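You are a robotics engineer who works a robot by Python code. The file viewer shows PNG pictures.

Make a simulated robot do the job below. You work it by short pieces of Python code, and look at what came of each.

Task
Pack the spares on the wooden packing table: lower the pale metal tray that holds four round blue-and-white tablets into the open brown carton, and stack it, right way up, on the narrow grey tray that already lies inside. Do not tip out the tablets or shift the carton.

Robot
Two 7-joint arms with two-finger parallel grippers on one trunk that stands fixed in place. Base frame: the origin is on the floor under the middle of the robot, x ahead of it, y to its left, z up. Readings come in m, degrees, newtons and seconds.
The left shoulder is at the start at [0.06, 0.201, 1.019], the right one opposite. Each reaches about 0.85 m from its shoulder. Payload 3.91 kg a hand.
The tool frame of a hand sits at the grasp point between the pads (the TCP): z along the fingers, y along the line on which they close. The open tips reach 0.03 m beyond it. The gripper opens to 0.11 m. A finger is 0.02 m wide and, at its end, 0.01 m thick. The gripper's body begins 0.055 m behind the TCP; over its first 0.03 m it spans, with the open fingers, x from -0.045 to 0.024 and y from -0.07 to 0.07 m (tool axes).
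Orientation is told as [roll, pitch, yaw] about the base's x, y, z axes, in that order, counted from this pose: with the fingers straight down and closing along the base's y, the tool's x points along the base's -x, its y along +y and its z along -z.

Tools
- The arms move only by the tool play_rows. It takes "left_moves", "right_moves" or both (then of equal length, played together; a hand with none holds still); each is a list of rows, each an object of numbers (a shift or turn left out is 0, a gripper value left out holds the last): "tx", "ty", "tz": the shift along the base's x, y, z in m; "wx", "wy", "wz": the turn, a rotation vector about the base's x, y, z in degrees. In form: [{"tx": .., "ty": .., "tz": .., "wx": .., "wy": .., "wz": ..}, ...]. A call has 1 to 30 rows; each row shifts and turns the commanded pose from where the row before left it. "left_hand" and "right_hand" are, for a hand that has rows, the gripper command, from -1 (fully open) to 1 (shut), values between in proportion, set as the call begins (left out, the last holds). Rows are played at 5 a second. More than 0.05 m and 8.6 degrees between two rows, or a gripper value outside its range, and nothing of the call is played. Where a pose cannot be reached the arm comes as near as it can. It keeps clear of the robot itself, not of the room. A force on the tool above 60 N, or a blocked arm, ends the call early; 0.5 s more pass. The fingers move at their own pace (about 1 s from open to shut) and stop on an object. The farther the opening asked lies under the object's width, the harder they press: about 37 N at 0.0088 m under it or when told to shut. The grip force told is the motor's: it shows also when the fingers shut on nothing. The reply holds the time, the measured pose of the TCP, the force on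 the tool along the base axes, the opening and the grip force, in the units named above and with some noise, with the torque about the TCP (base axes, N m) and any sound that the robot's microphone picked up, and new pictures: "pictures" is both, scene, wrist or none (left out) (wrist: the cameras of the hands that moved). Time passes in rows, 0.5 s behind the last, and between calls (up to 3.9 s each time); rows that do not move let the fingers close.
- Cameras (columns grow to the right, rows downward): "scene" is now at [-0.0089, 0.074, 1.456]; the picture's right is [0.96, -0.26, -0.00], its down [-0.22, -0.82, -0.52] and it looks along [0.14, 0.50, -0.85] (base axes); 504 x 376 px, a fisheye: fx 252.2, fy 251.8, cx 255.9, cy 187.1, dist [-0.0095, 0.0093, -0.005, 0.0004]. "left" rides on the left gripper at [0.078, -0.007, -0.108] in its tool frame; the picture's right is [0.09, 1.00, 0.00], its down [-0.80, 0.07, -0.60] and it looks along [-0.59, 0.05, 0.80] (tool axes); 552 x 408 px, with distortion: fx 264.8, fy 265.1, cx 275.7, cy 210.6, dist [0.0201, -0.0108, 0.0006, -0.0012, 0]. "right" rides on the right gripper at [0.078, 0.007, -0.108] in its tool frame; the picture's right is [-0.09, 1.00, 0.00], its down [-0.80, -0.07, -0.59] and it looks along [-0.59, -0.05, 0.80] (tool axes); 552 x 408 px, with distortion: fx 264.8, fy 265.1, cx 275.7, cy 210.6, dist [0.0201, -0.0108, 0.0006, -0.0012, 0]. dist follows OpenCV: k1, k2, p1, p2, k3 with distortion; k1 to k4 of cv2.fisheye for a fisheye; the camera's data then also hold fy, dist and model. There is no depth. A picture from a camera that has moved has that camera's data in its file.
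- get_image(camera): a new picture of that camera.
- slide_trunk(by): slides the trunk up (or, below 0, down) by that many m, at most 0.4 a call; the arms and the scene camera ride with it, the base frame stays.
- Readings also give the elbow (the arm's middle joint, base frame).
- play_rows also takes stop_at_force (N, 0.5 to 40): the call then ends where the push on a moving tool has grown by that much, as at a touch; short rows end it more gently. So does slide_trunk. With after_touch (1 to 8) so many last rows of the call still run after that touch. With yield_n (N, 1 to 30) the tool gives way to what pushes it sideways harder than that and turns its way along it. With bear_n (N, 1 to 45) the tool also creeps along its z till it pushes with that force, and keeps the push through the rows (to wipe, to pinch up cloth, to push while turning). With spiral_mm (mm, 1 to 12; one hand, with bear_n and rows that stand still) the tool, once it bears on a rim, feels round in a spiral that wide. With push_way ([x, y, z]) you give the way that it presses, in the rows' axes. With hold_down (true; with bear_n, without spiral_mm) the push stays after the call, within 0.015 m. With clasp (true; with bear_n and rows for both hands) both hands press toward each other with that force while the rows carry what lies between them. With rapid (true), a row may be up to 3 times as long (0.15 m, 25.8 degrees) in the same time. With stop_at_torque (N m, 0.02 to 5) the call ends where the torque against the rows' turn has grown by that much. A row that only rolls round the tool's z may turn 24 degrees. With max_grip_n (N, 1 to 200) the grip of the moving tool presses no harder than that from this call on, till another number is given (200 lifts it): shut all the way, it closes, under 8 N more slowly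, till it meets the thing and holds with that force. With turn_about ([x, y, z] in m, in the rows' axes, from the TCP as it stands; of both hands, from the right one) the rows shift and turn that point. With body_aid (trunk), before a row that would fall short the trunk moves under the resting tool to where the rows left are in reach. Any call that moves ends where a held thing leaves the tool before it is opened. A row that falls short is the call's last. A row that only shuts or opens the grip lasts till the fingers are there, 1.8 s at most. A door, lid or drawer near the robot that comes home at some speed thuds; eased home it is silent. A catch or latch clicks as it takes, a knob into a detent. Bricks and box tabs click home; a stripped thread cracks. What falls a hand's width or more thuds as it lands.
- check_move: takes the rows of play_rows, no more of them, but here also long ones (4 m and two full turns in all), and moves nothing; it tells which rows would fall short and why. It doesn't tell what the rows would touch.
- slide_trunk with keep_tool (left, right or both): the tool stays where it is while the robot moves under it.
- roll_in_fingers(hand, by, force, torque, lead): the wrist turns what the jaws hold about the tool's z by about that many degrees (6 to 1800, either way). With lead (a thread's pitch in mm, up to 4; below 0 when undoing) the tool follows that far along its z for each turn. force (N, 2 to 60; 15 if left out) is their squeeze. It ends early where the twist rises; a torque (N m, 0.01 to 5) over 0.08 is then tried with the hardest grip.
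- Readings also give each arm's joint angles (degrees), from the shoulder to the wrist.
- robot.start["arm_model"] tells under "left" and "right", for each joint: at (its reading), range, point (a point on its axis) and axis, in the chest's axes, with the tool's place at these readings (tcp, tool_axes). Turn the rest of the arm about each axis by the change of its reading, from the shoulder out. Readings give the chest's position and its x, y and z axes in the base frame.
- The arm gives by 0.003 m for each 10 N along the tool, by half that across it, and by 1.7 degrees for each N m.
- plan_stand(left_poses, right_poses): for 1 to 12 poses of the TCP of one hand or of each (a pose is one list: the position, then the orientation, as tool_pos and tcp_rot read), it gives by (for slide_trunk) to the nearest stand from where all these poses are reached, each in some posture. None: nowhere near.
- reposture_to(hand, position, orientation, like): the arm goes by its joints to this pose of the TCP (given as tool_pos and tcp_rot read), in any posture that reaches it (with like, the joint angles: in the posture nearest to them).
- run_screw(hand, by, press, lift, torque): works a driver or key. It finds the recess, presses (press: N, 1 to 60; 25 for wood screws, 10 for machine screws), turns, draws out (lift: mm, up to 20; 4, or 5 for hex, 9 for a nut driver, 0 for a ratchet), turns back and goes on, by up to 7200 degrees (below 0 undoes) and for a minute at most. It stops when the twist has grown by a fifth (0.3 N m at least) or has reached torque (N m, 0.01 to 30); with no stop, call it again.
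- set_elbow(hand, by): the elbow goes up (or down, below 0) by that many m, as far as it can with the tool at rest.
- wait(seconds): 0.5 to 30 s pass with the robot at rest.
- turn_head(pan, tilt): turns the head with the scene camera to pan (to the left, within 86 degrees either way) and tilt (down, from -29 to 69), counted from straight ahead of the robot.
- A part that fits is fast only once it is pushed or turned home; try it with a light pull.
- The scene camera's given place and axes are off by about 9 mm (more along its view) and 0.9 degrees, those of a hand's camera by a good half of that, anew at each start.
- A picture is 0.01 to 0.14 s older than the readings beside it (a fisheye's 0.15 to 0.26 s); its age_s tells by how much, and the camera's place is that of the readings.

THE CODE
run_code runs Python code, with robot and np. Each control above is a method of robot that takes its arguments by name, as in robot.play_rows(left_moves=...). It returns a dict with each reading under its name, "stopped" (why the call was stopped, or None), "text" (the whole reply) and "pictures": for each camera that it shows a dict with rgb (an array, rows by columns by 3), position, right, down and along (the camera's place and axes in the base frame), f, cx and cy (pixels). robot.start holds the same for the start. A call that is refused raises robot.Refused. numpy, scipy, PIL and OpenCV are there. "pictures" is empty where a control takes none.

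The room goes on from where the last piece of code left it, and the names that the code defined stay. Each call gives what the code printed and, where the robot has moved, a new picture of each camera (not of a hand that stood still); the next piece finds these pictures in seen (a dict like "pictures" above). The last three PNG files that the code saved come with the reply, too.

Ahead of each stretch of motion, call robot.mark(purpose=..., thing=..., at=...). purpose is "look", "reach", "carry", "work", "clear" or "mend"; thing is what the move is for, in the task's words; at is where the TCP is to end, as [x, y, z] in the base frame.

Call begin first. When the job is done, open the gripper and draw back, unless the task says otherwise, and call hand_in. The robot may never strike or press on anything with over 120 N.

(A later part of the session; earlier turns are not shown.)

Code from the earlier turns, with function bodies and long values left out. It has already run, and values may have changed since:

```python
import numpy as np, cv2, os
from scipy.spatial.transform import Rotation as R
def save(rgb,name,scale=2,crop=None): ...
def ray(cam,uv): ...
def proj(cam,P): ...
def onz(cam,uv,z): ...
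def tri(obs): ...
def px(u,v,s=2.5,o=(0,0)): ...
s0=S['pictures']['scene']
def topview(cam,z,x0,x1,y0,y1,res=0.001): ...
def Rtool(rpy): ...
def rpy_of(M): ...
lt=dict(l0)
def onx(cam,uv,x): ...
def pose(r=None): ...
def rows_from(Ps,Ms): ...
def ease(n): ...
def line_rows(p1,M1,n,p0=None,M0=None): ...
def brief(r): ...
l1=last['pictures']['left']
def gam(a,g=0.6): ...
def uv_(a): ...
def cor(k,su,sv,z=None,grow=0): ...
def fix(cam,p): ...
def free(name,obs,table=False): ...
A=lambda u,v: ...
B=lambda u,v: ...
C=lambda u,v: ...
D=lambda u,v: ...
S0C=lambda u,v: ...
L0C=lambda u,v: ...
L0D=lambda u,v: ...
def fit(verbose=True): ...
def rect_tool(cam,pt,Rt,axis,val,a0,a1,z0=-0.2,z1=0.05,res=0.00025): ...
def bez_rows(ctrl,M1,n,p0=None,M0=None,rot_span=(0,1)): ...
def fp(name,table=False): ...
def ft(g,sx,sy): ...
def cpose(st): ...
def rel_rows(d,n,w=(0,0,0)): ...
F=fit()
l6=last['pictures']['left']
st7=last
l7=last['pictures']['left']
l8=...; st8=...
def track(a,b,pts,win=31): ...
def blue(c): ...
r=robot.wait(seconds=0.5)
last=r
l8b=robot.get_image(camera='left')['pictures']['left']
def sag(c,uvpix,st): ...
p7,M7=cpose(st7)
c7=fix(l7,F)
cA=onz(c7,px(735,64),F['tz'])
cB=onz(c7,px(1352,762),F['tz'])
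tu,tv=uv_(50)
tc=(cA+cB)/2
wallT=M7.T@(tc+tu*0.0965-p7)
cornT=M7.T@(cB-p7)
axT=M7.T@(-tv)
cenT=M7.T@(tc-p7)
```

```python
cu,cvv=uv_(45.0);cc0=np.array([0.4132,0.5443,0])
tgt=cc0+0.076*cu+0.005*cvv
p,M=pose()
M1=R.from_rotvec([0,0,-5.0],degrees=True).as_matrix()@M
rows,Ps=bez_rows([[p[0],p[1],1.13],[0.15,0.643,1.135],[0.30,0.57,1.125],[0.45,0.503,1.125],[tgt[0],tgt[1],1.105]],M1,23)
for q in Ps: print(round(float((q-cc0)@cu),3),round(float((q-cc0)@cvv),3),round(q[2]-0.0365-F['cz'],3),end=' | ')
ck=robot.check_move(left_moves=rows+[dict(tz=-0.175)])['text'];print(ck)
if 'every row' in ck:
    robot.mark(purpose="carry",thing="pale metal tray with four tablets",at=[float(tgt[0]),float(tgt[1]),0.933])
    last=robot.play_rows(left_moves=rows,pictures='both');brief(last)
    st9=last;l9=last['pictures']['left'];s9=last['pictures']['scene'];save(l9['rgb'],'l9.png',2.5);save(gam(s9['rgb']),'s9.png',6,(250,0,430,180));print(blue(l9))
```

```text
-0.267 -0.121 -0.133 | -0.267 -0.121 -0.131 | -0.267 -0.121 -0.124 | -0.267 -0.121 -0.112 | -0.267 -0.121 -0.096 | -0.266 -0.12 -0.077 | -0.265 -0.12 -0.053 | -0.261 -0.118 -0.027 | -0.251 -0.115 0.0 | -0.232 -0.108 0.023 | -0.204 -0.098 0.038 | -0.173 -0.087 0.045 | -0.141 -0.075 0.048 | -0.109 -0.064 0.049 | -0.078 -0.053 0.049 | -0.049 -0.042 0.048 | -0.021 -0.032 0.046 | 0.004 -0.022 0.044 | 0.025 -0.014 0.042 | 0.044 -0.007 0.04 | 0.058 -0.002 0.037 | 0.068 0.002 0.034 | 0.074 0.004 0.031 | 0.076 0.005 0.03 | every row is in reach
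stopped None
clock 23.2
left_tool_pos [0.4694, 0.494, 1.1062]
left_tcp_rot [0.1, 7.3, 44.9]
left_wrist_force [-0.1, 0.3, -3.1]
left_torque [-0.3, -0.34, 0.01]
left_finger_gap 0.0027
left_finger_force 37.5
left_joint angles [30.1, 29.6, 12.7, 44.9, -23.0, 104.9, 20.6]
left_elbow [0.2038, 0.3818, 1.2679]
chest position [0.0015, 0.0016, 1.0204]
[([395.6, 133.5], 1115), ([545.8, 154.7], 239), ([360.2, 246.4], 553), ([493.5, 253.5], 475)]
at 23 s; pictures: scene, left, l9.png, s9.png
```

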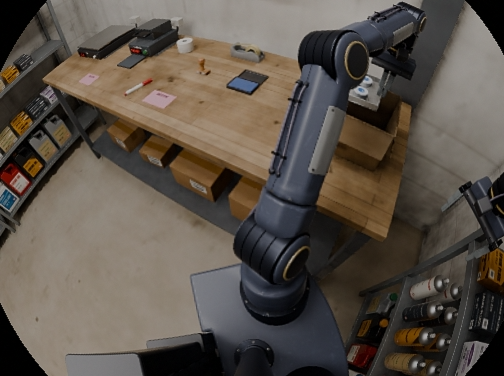

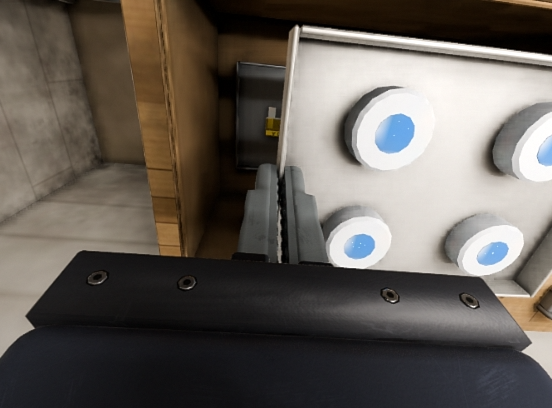

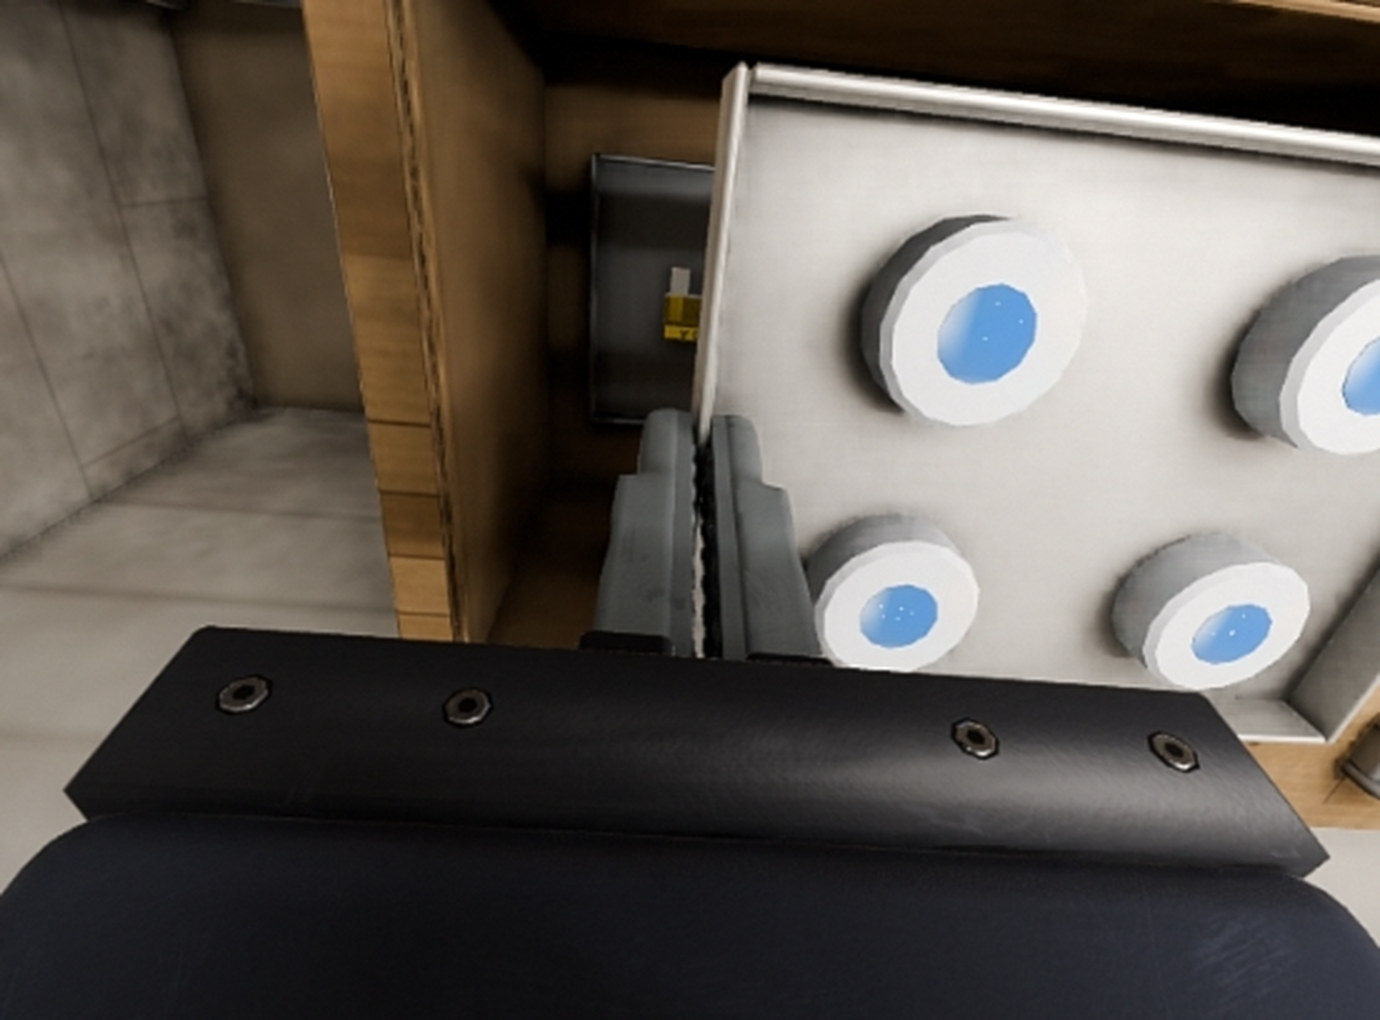

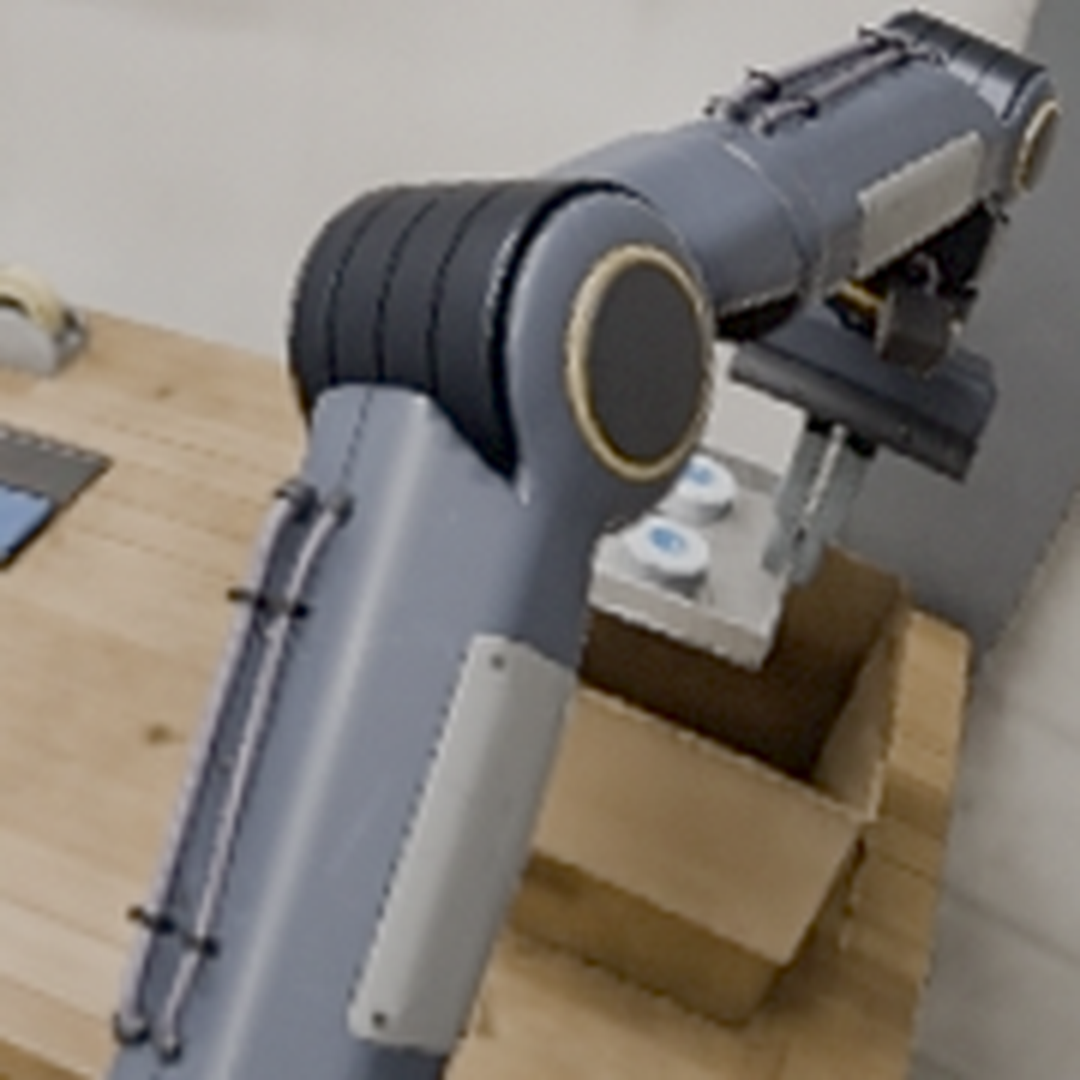

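```python
c9=fix(l9,F);p,M=cpose(st9)
UV=lambda q:(round(float((q-cc0)@cu),4),round(float((q-cc0)@cvv),4),round(float(q[2]),4))
print('tcp',UV(p),UV(pose(st9)[0]),'tray wall',UV(p+M@wallT),'cen',UV(p+M@cenT))
print('end rim inner',[UV(onz(c9,px(*q),F['cz'])) for q in [(413,0),(440,310),(469,638)]])
print('near rim inner',[UV(onz(c9,px(*q),F['cz'])) for q in [(1190,0),(1378,32)]])
print('grey',[UV(onz(c9,px(*q),0.896)) for q in [(593,154),(592,421)]])
print(tri([(c9,px(593,154)),(fix(l1,F),A(108,120))]),tri([(c9,px(591,421)),(fix(l1,F),A(245,758))]))
print('body',[UV(p+M@q) for q in ([0.024,-0.056,-0.055],[-0.045,-0.056,-0.11],[0.102,-0.007,-0.115])])
def overlay(cam,segs,name,scale=2.5,g=0.7):
    im=cv2.resize(gam(cam['rgb'],g),None,fx=scale,fy=scale,interpolation=cv2.INTER_CUBIC)
    for a,b,col in segs:
        Q=np.linspace(a,b,40);d=Q-cam['position'];ok=(d@cam['along'])/np.linalg.norm(d,axis=1)>0.55
        for q in ((proj(cam,Q)+.5)*scale-.5)[ok]: cv2.circle(im,(int(round(q[0])),int(round(q[1]))),1,col,-1)
    save(im,name,1)
def boxsegs(k,col):
    c=[cor(k,*s)(F) for s in((1,1),(1,-1),(-1,-1),(-1,1))];return [(c[i],c[(i+1)%4],col) for i in range(4)]
overlay(c9,boxsegs('c',(0,255,0))+boxsegs('g',(255,0,0)),'o.png')
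```

```text
tcp (0.0758, 0.0028, 1.1045) (0.0753, 0.0042, 1.1062) tray wall (0.076, -0.0018, 1.0865) cen (-0.0205, -0.0016, 1.0865)
end rim inner [(0.1427, -0.0849, 1.0389), (0.1432, -0.021, 1.0389), (0.1435, 0.0861, 1.0389)]
near rim inner [(-0.0236, -0.1, 1.0389), (-0.0682, -0.0988, 1.0389)]
grey [(0.1207, -0.0598, 0.896), (0.1195, 0.0583, 0.896)]
(array([0.4569, 0.4166, 0.8904]), [0.0004, 0.0004]) (array([0.5405, 0.5013, 0.8923]), [0.0, 0.0])
body [(0.1319, -0.0141, 1.162), (0.1321, 0.0613, 1.2078), (0.0828, -0.0837, 1.2315)]
at 23 s; pictures: o.png
```

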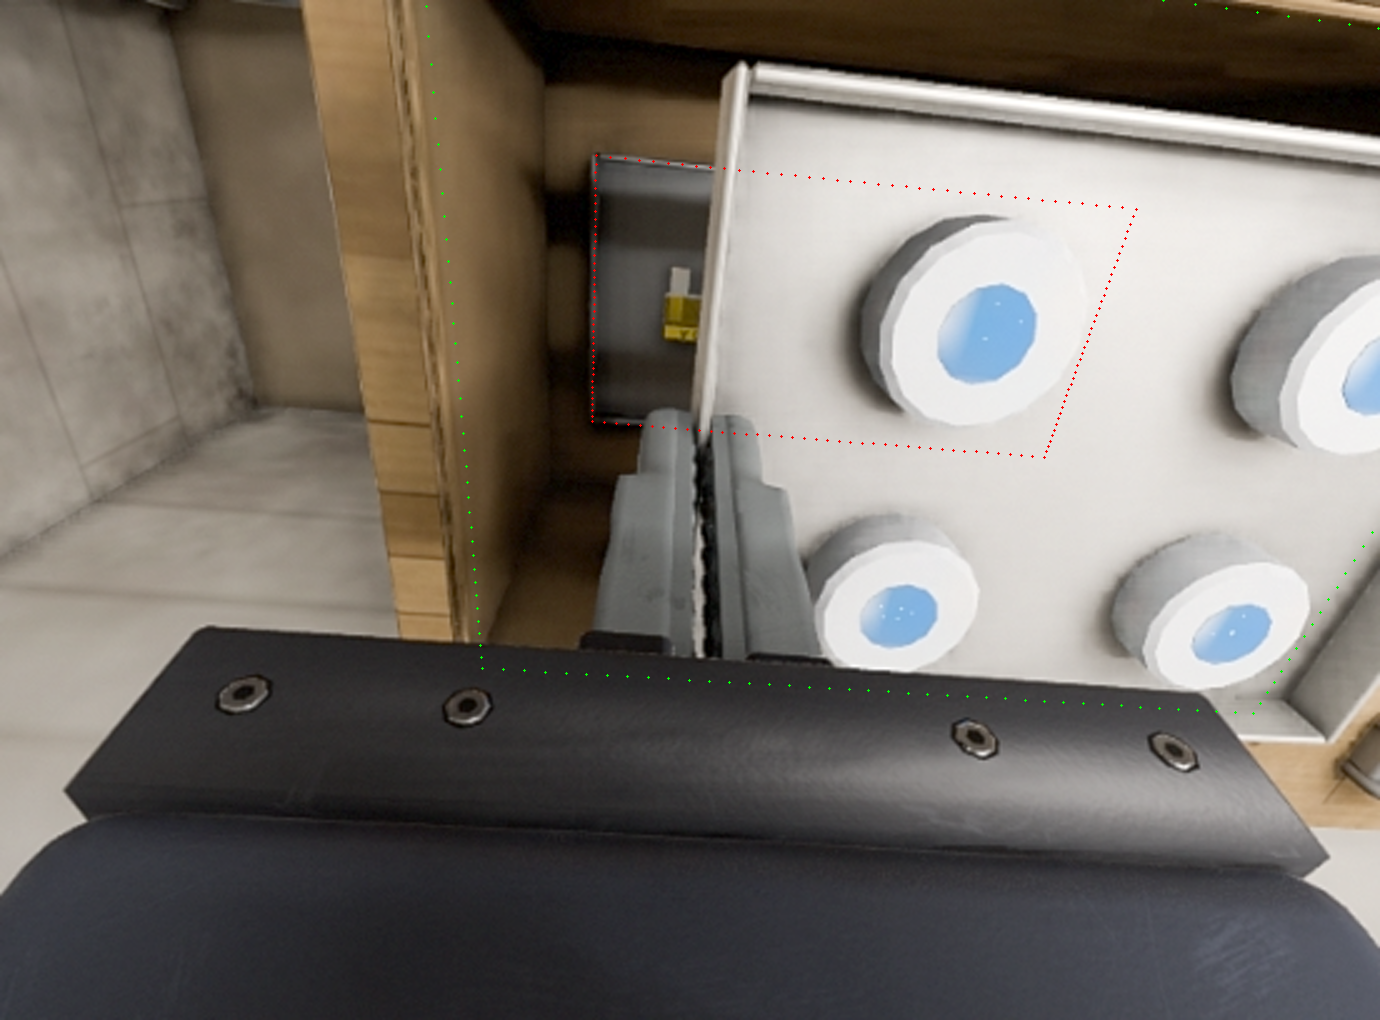

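```python
d=0.0015*cvv+np.array([0,0,-0.105])
last=robot.play_rows(left_moves=rel_rows(d,10),pictures='both');brief(last)
st10=last;l10=last['pictures']['left'];s10=last['pictures']['scene'];print(blue(l10))
overlay(fix(l10,F),boxsegs('c',(0,255,0))+boxsegs('g',(255,0,0)),'o.png');save(gam(s10['rgb']),'s10.png',8,(310,30,430,180))
print(UV(cpose(st10)[0]),UV(pose()[0]))
```

```text
stopped None
clock 25.5
left_tool_pos [0.4706, 0.4955, 1.0006]
left_tcp_rot [0.1, 7.5, 44.9]
left_wrist_force [-0.2, -0.7, -4.2]
left_torque [-0.3, -0.3, 0.01]
left_finger_gap 0.0027
left_finger_force 37.2
left_joint angles [34.4, 30.9, 11.2, 61.2, -21.6, 87.1, 21.9]
left_elbow [0.2023, 0.3953, 1.2597]
chest position [0.0025, 0.0021, 1.019]
[([395.5, 133.5], 1136), ([545.8, 154.7], 252), ([360.2, 246.4], 559), ([493.6, 253.5], 485)]
(0.0746, 0.0065, 0.9999) (0.0751, 0.0061, 1.0006)
at 25 s; pictures: scene, left, o.png, s10.png
```

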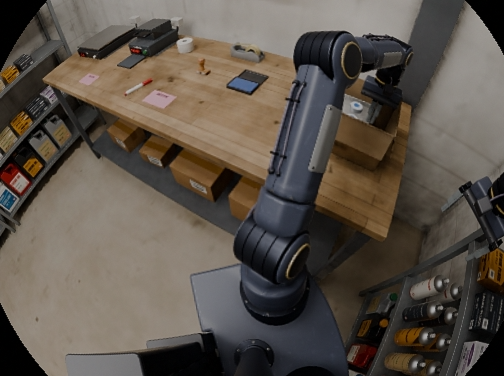

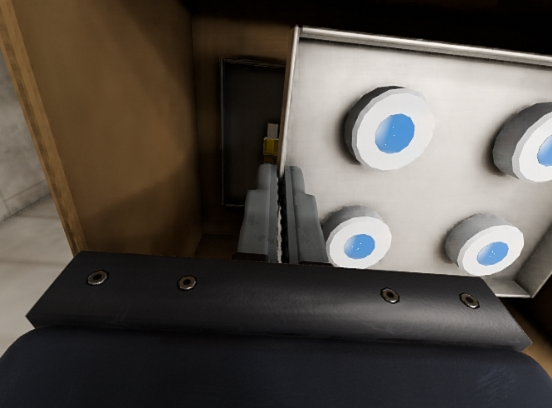

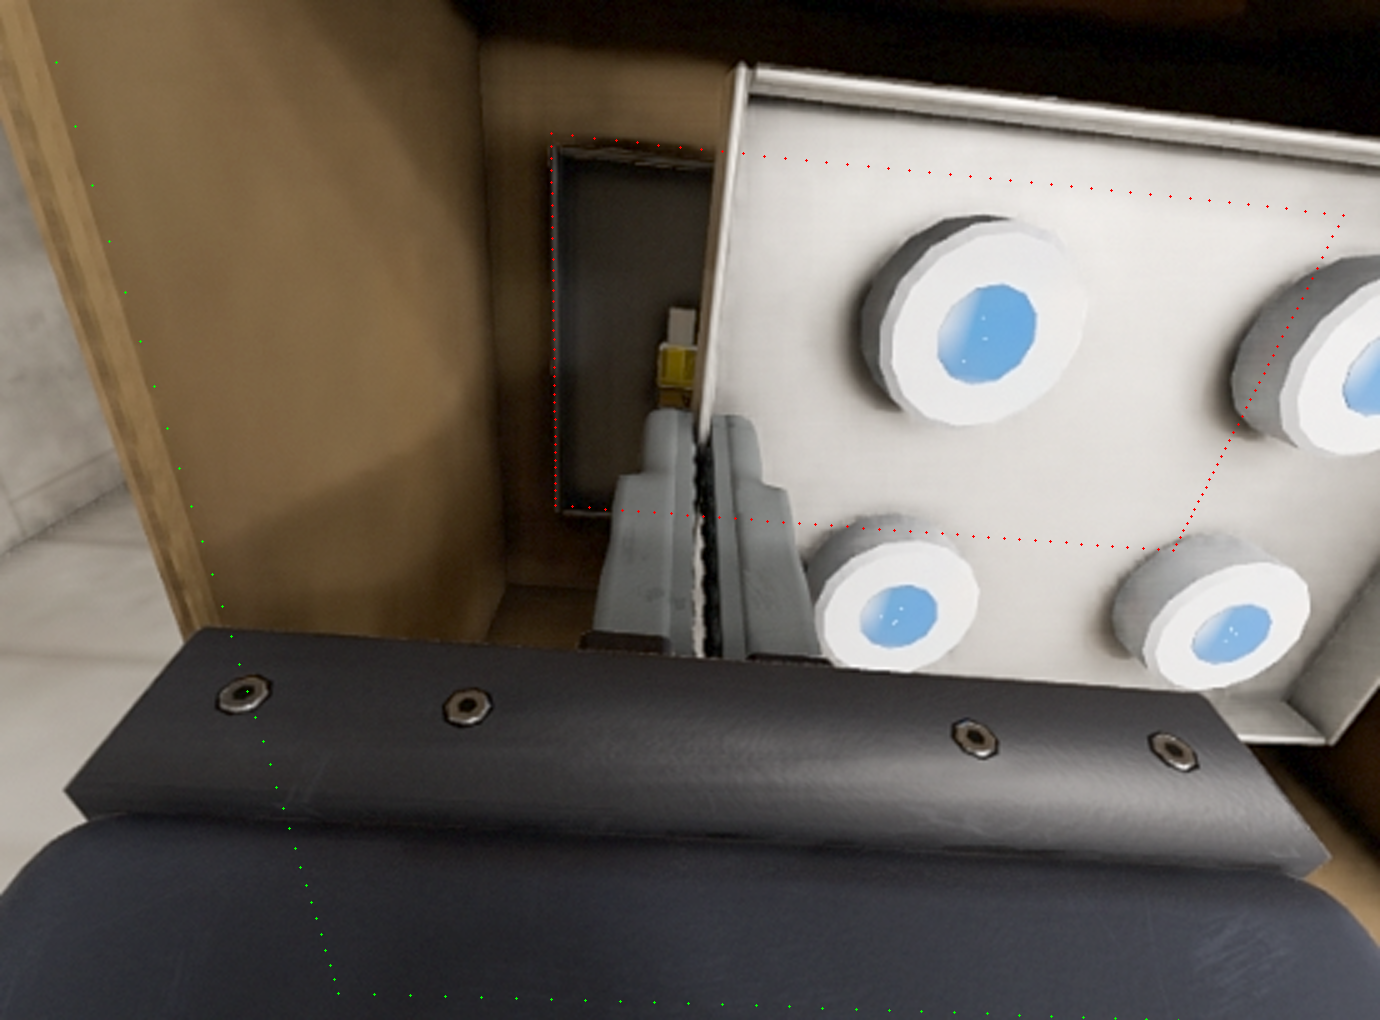

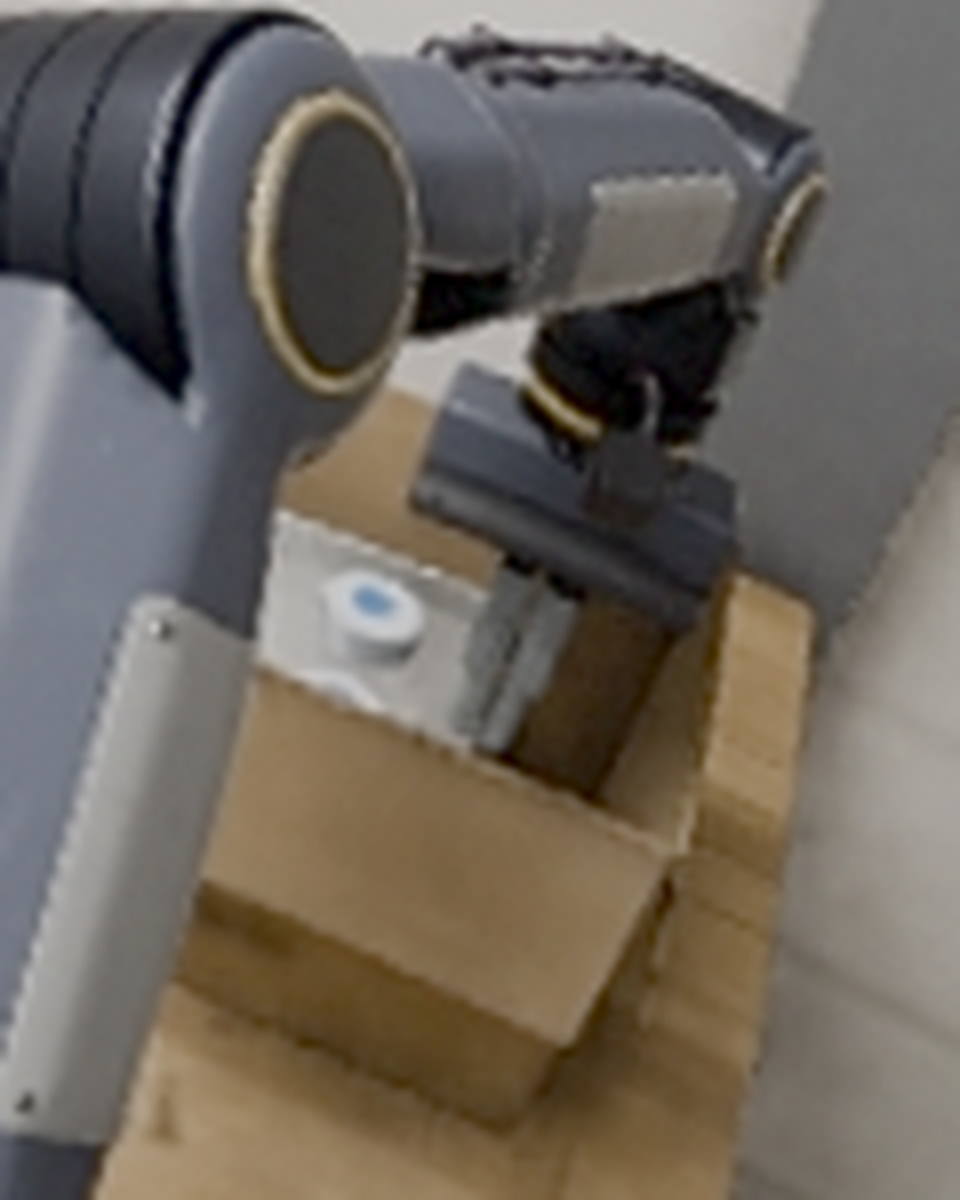

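```python
dz=[0.002,0.004]+[0.005]*9+[0.004,0.003,0.002,0.002]+[0.0012]*10
rows=[]
for i,z in enumerate(dz):
    h=(0.002*cu)/11 if i<11 else np.zeros(3)
    rows.append(dict(tx=float(h[0]),ty=float(h[1]),tz=-z))
print(sum(dz),len(rows))
last=robot.play_rows(left_moves=rows,stop_at_force=4,pictures='both');brief(last)
st11=last;l11=last['pictures']['left'];s11=last['pictures']['scene'];print(blue(l11))
overlay(fix(l11,F),boxsegs('g',(255,0,0)),'o.png');save(gam(s11['rgb']),'s11.png',8,(310,30,430,180))
print(UV(cpose(st11)[0]),UV(pose()[0]))
```

```text
0.074 25
stopped stopped in row 19 (left hand): the force on the tool changed by as much as was asked; the commanded pose now lies on the row's line, as far along as the tool got
clock 29.8
left_tool_pos [0.4714, 0.4942, 0.9361]
left_tcp_rot [0.5, 7.3, 45.1]
left_wrist_force [0.5, -1.3, -1.9]
left_torque [-0.12, -0.12, 0.02]
left_finger_gap 0.0026
left_finger_force 37.1
left_joint angles [37.7, 34.6, 13.4, 66.9, -24.3, 78.3, 24.0]
left_elbow [0.2129, 0.4065, 1.2399]
chest position [0.0024, 0.0019, 1.0185]
[([396.1, 134.0], 1207), ([360.5, 247.5], 584), ([497.2, 256.8], 540)]
(0.0757, 0.0065, 0.9363) (0.0766, 0.0057, 0.9361)
at 30 s; pictures: scene, left, o.png, s11.png
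```

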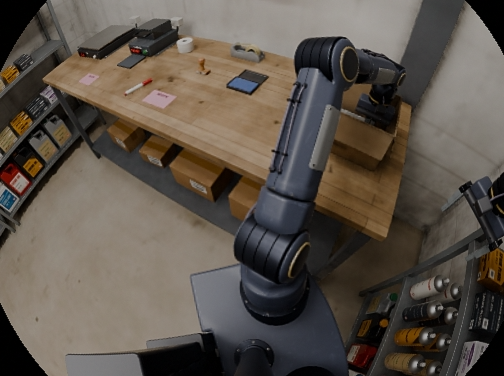

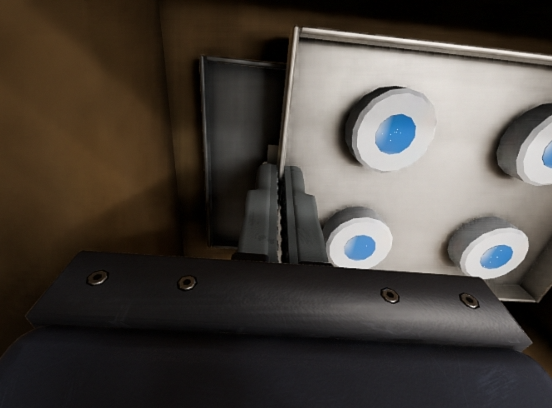

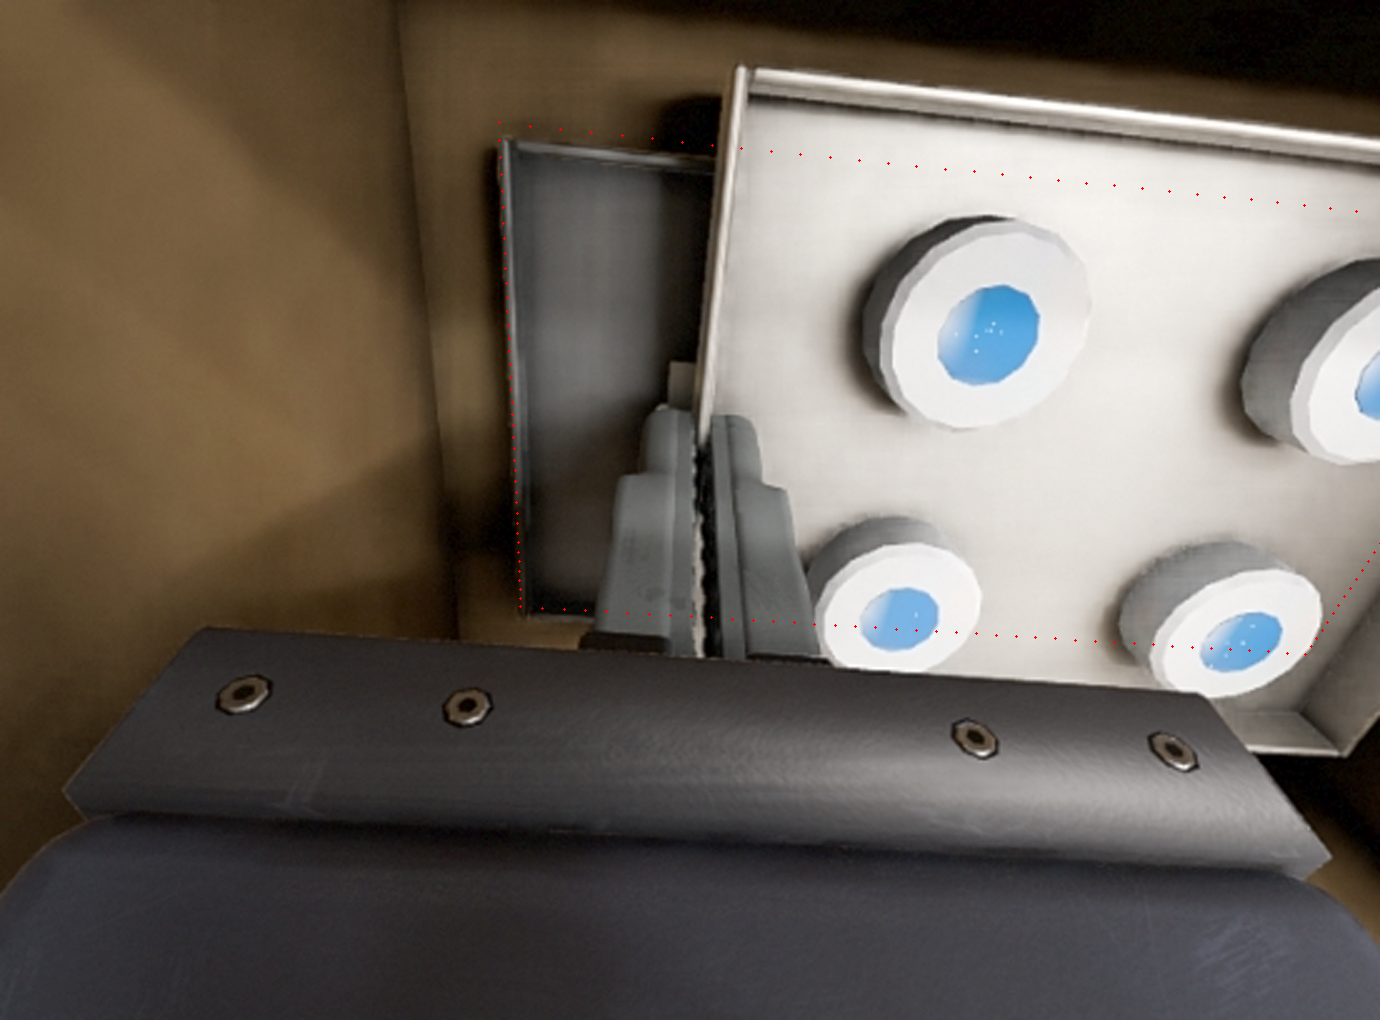

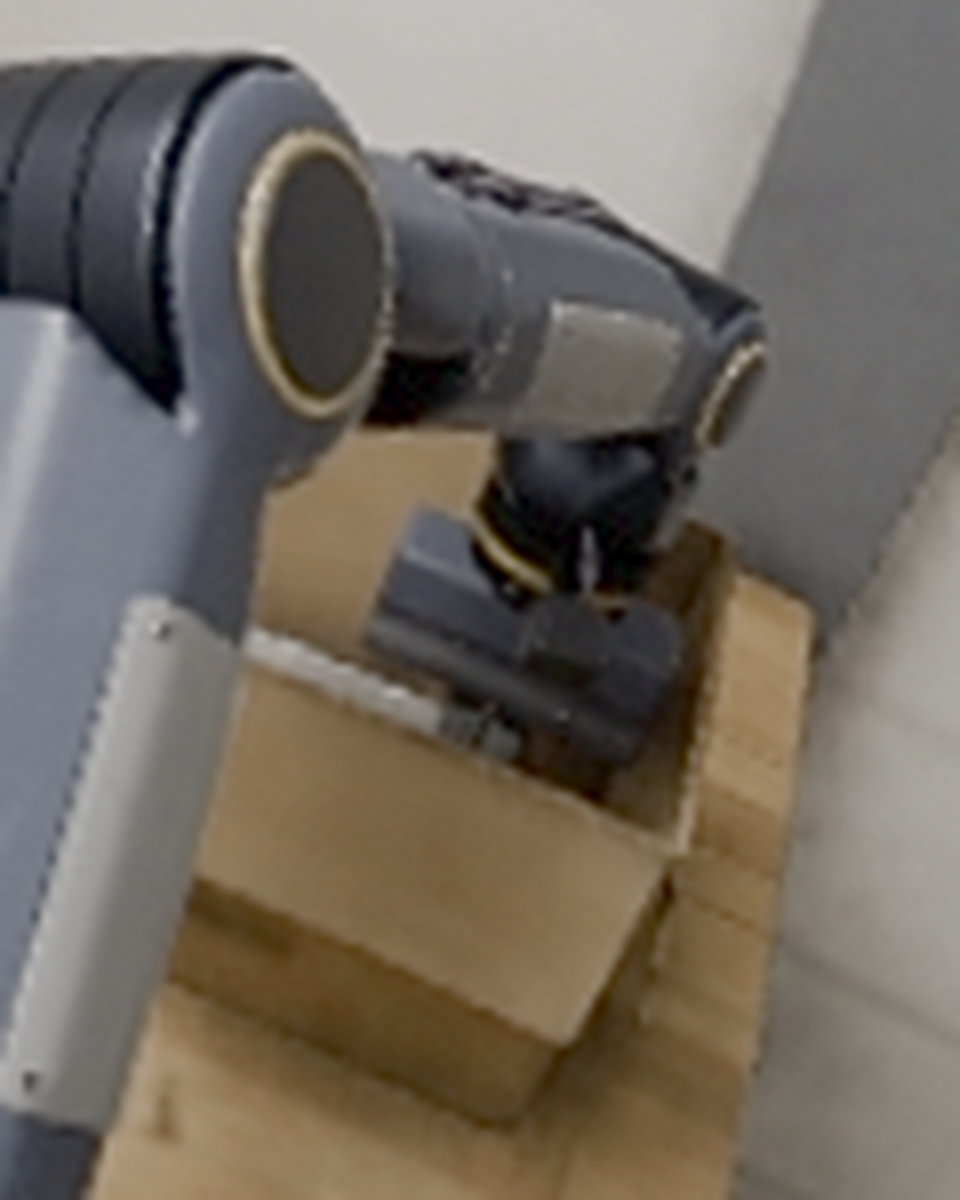

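```python
last=robot.play_rows(left_moves=[dict(tz=-0.001)]*2+[dict(tz=0)]*2,stop_at_force=5,pictures='wrist');brief(last);print(last.get('left_mean force'))
st12=last;l12=last['pictures']['left'];print(blue(l12))
save(gam(l12['rgb'],.7),'l12.png',2.5)
```

```text
stopped None
clock 30.8
left_tool_pos [0.4713, 0.4942, 0.936]
left_tcp_rot [0.5, 7.3, 45.1]
left_wrist_force [-0.6, -0.1, 0.6]
left_torque [-0.1, -0.13, 0.04]
left_finger_gap 0.0026
left_finger_force 37.4
left_joint angles [37.7, 34.6, 13.4, 66.8, -24.3, 78.3, 23.9]
left_elbow [0.2129, 0.4065, 1.2399]
chest position [0.0023, 0.0018, 1.0186]
[0.44, -0.52, -0.04]
[([396.1, 134.0], 1203), ([360.5, 247.5], 586), ([497.2, 256.9], 543)]
at 31 s; pictures: scene, l12.png
```

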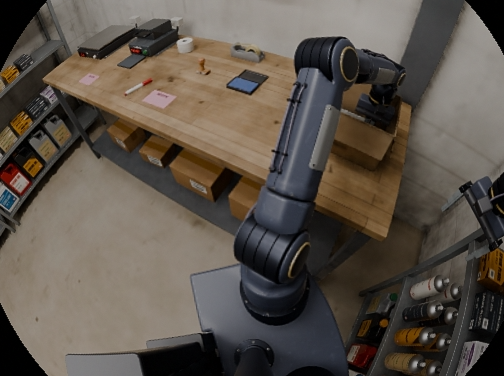

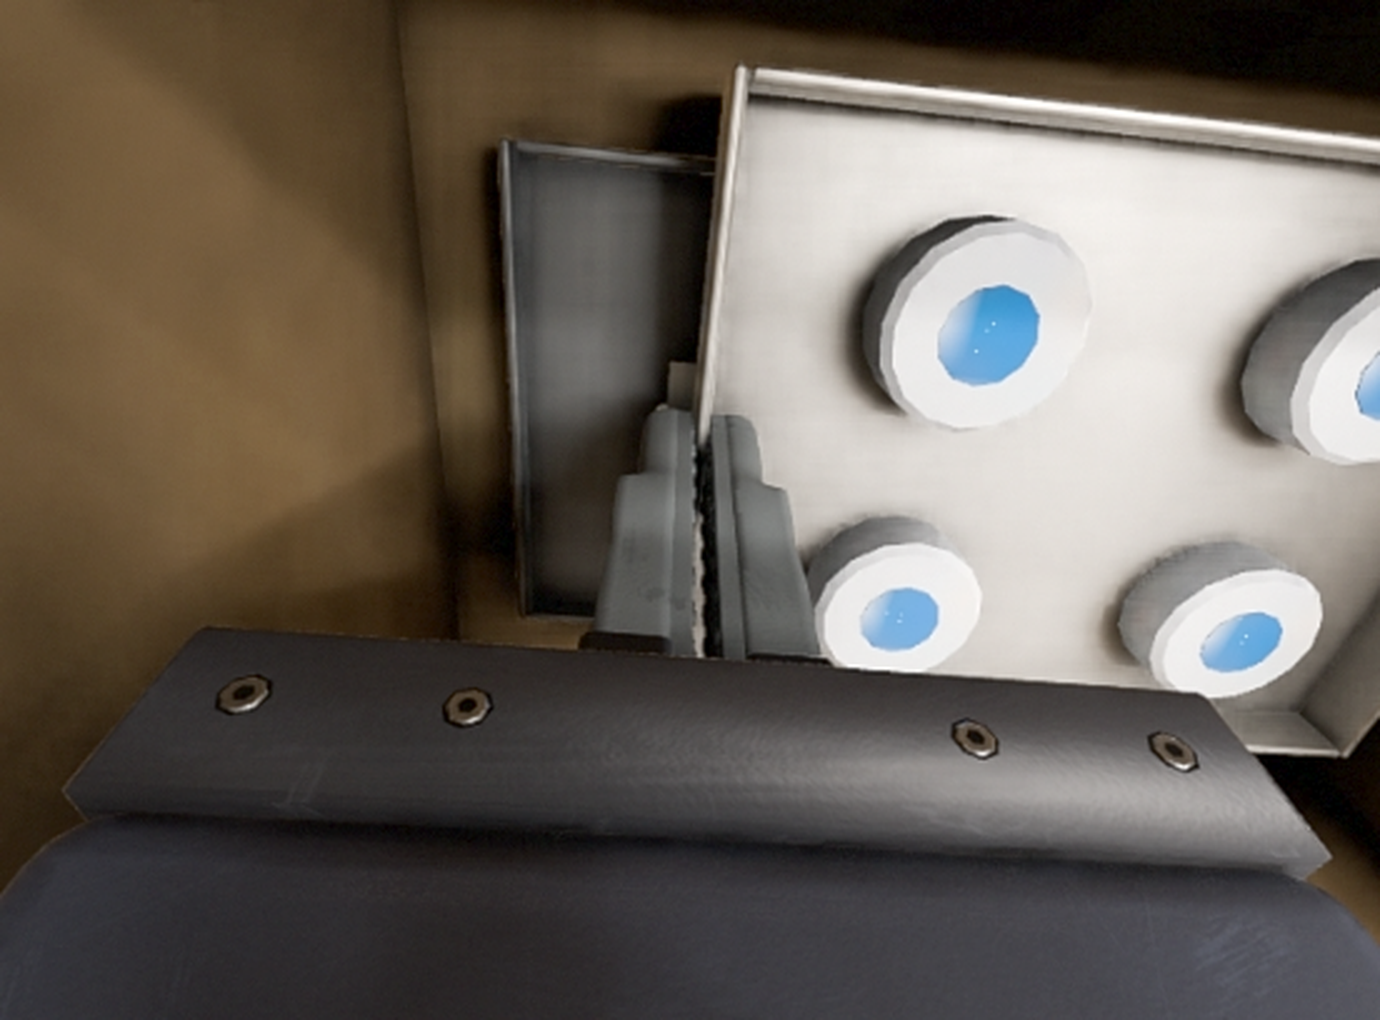

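```python
endp=cc0+0.0*cu-0.02*cvv+np.array([0,0,1.18])
robot.mark(purpose="clear",thing="pale metal tray with four tablets",at=[float(x) for x in endp])
last=robot.play_rows(left_moves=[dict(tz=0)],left_hand=0.62,pictures='wrist');brief(last)
st13=last;l13=last['pictures']['left'];print(blue(l13))
save(gam(l13['rgb'],.7),'l13.png',2)
```

```text
stopped None
clock 33.0
left_tool_pos [0.4722, 0.4956, 0.9357]
left_tcp_rot [0.3, 7.2, 44.9]
left_wrist_force [0.0, -0.1, -0.3]
left_torque [-0.01, 0.01, 0.03]
left_finger_gap 0.0204
left_finger_force 0.0
left_joint angles [37.9, 34.7, 13.5, 66.7, -24.0, 78.2, 23.7]
left_elbow [0.2107, 0.4082, 1.2402]
chest position [0.0023, 0.0018, 1.0185]
[([399.3, 132.5], 1225), ([363.3, 246.9], 563), ([501.0, 257.1], 541)]
at 33 s; pictures: scene, left, l13.png
```

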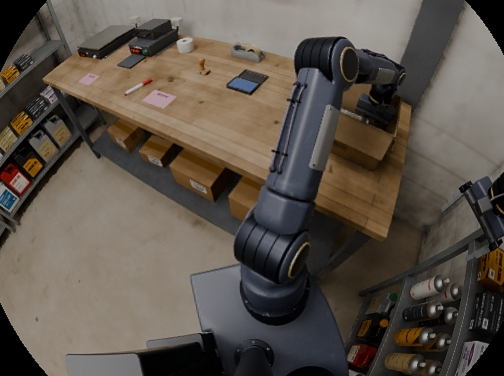

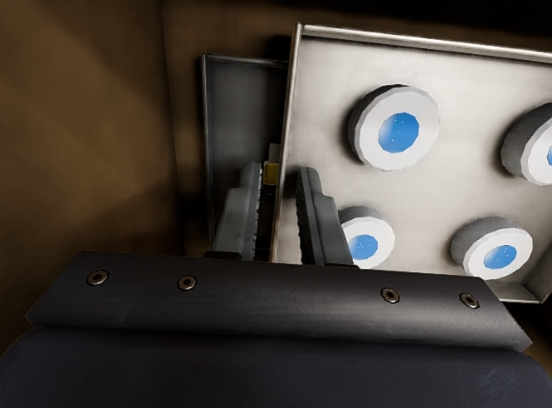

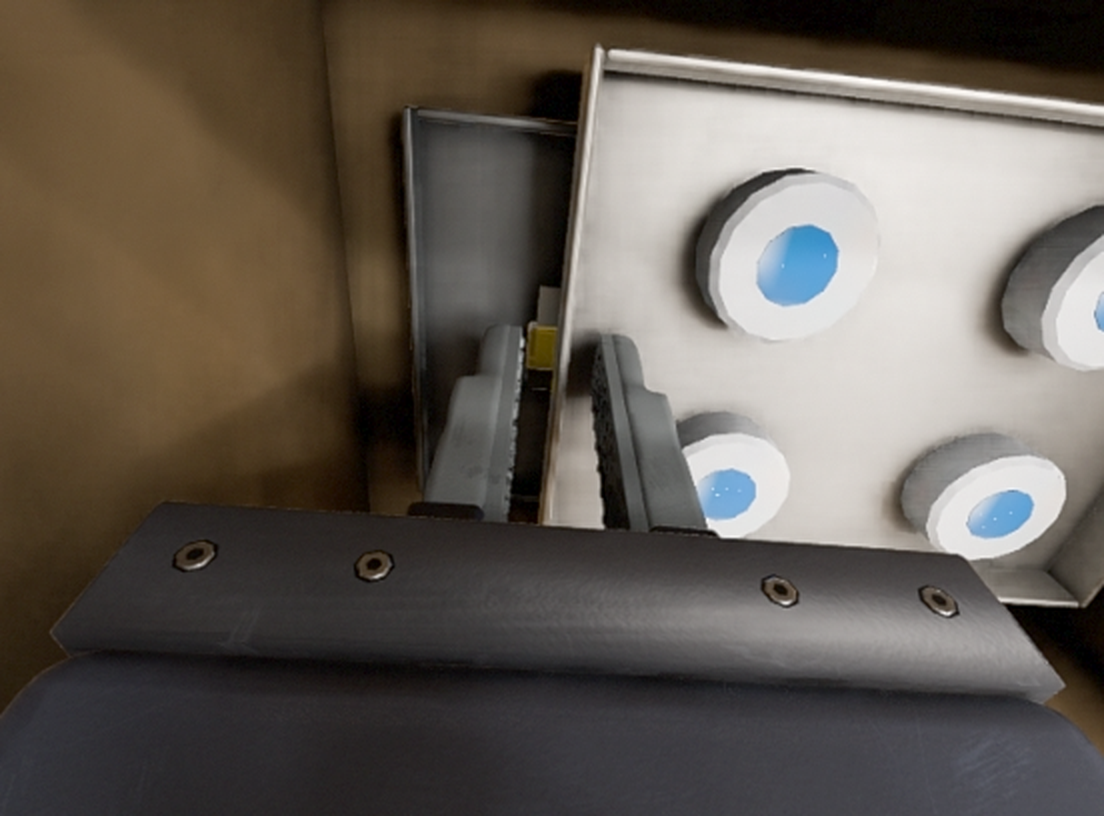

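```python
p,M=pose()
mid=cc0+0.04*cu+0.0*cvv+np.array([0,0,1.07])
rowsA,PsA=bez_rows([p+[0,0,0.05],p+[0,0,0.08],mid],M,8)
rowsB=line_rows(endp,Rtool([0,3,45]),7,mid,M)
print([UV(q) for q in PsA])
ck=robot.check_move(left_moves=rowsA+rowsB)['text'];print(ck)
if 'every row' in ck:
    last=robot.play_rows(left_moves=rowsA);print(last['stopped'],last['left_tool_pos'],last['left_wrist_force'])
    if last['stopped'] is None:
        last=robot.play_rows(left_moves=rowsB,left_hand=-1,pictures='both');brief(last)
        st14=last;l14=last['pictures']['left'];s14=last['pictures']['scene']
        overlay(fix(l14,F),boxsegs('c',(0,255,0))+boxsegs('g',(255,0,0)),'o.png')
        save(np.hstack([gam(s0['rgb'])[50:190,280:420],gam(s14['rgb'])[50:190,280:420]]),'cmp.png',5)
```

```text
[(0.0762, 0.0073, 0.9357), (0.0762, 0.0073, 0.9411), (0.076, 0.0073, 0.9565), (0.0749, 0.007, 0.9796), (0.0704, 0.0061, 1.0064), (0.0614, 0.0043, 1.032), (0.0509, 0.0022, 1.0524), (0.043, 0.0006, 1.0655), (0.04, 0.0, 1.07)]
every row is in reach
None [0.4401, 0.5151, 1.07] [-0.5, -0.1, 0.5]
stopped None
clock 36.8
left_tool_pos [0.3981, 0.5311, 1.1791]
left_tcp_rot [-0.2, 3.0, 45.4]
left_wrist_force [-0.1, 0.6, -0.3]
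left_torque [-0.01, 0.03, 0.0]
left_finger_gap 0.1099
left_finger_force 0.0
left_joint angles [35.4, 19.8, 12.1, 43.8, -22.5, 109.5, 12.5]
left_elbow [0.1517, 0.374, 1.2949]
chest position [0.0023, 0.0013, 1.0179]
at 37 s; pictures: scene, left, o.png, cmp.png
```

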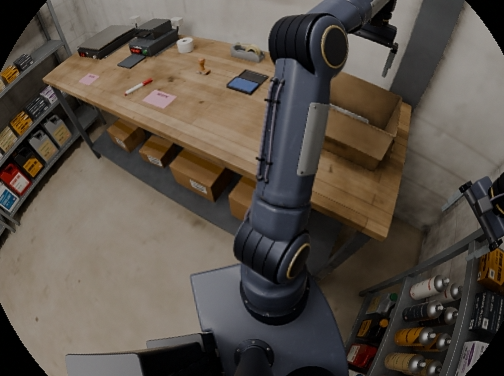

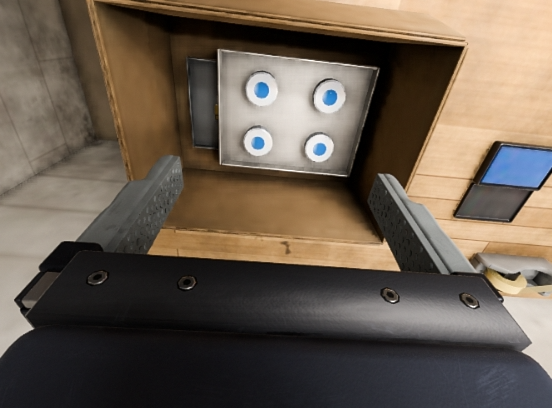

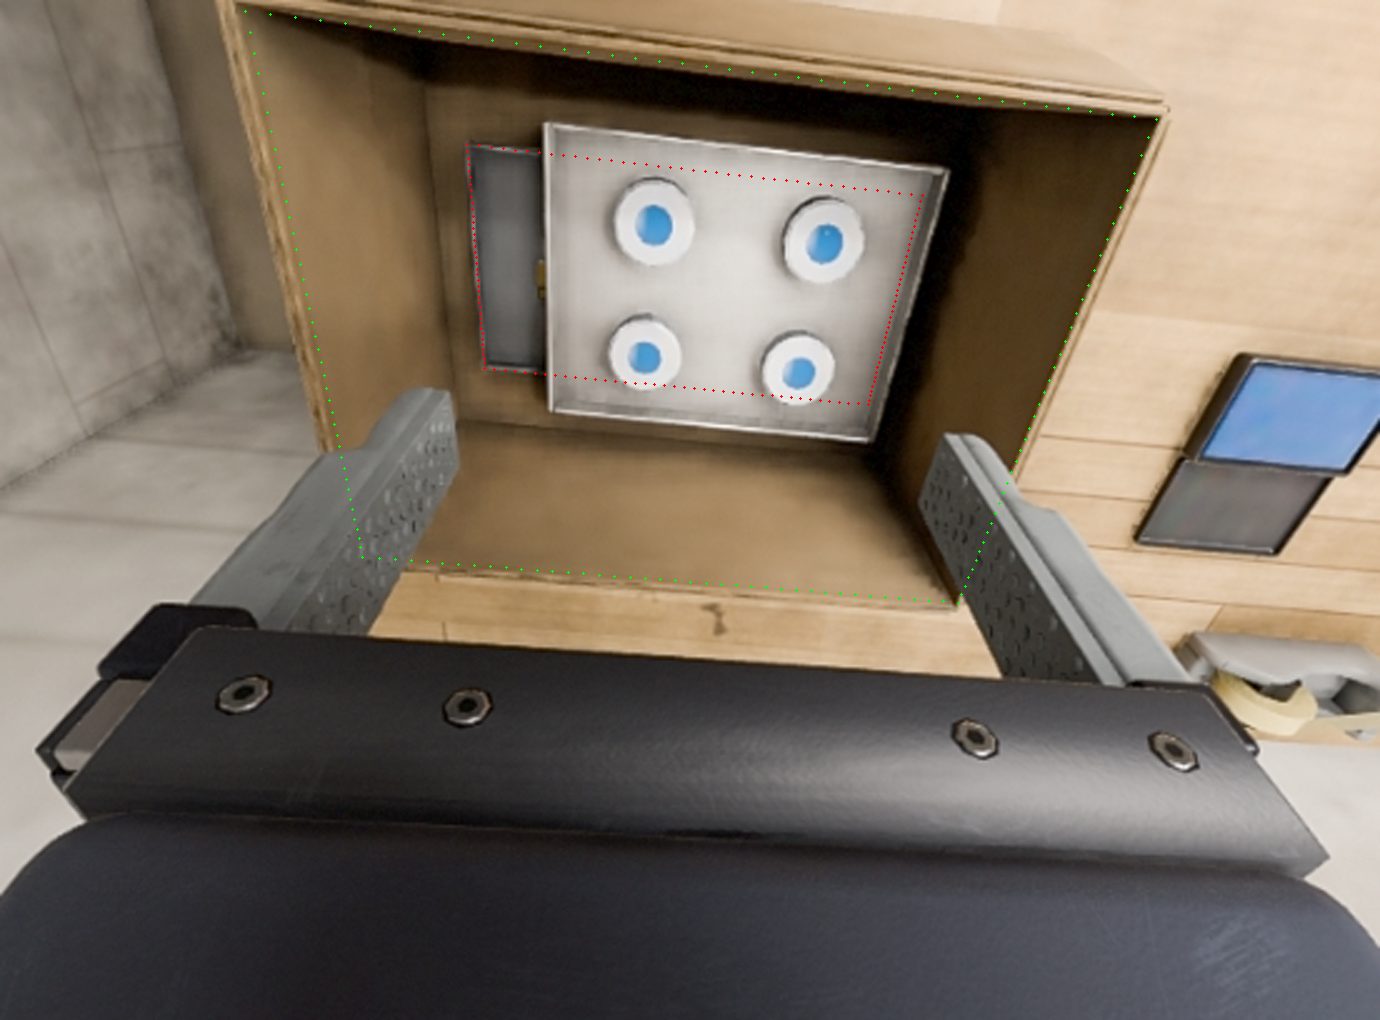

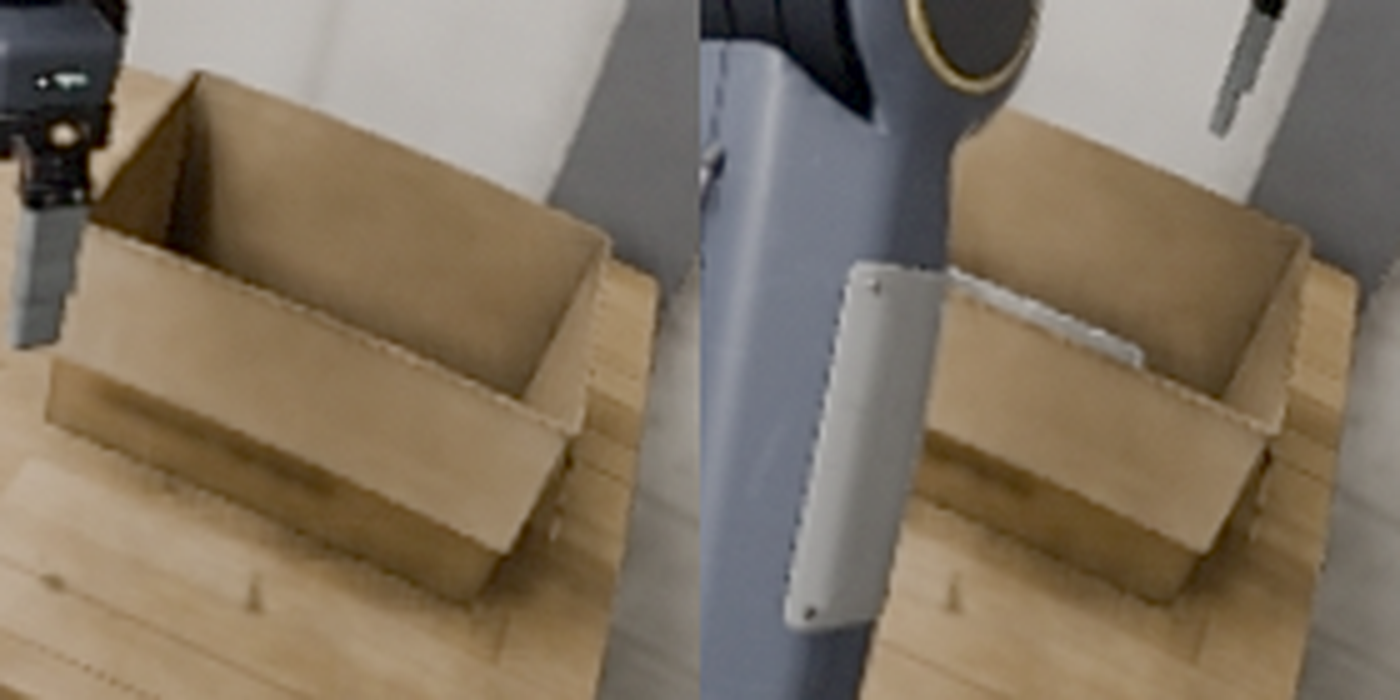

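Request:
hand_in()

```text
Handed in.
```

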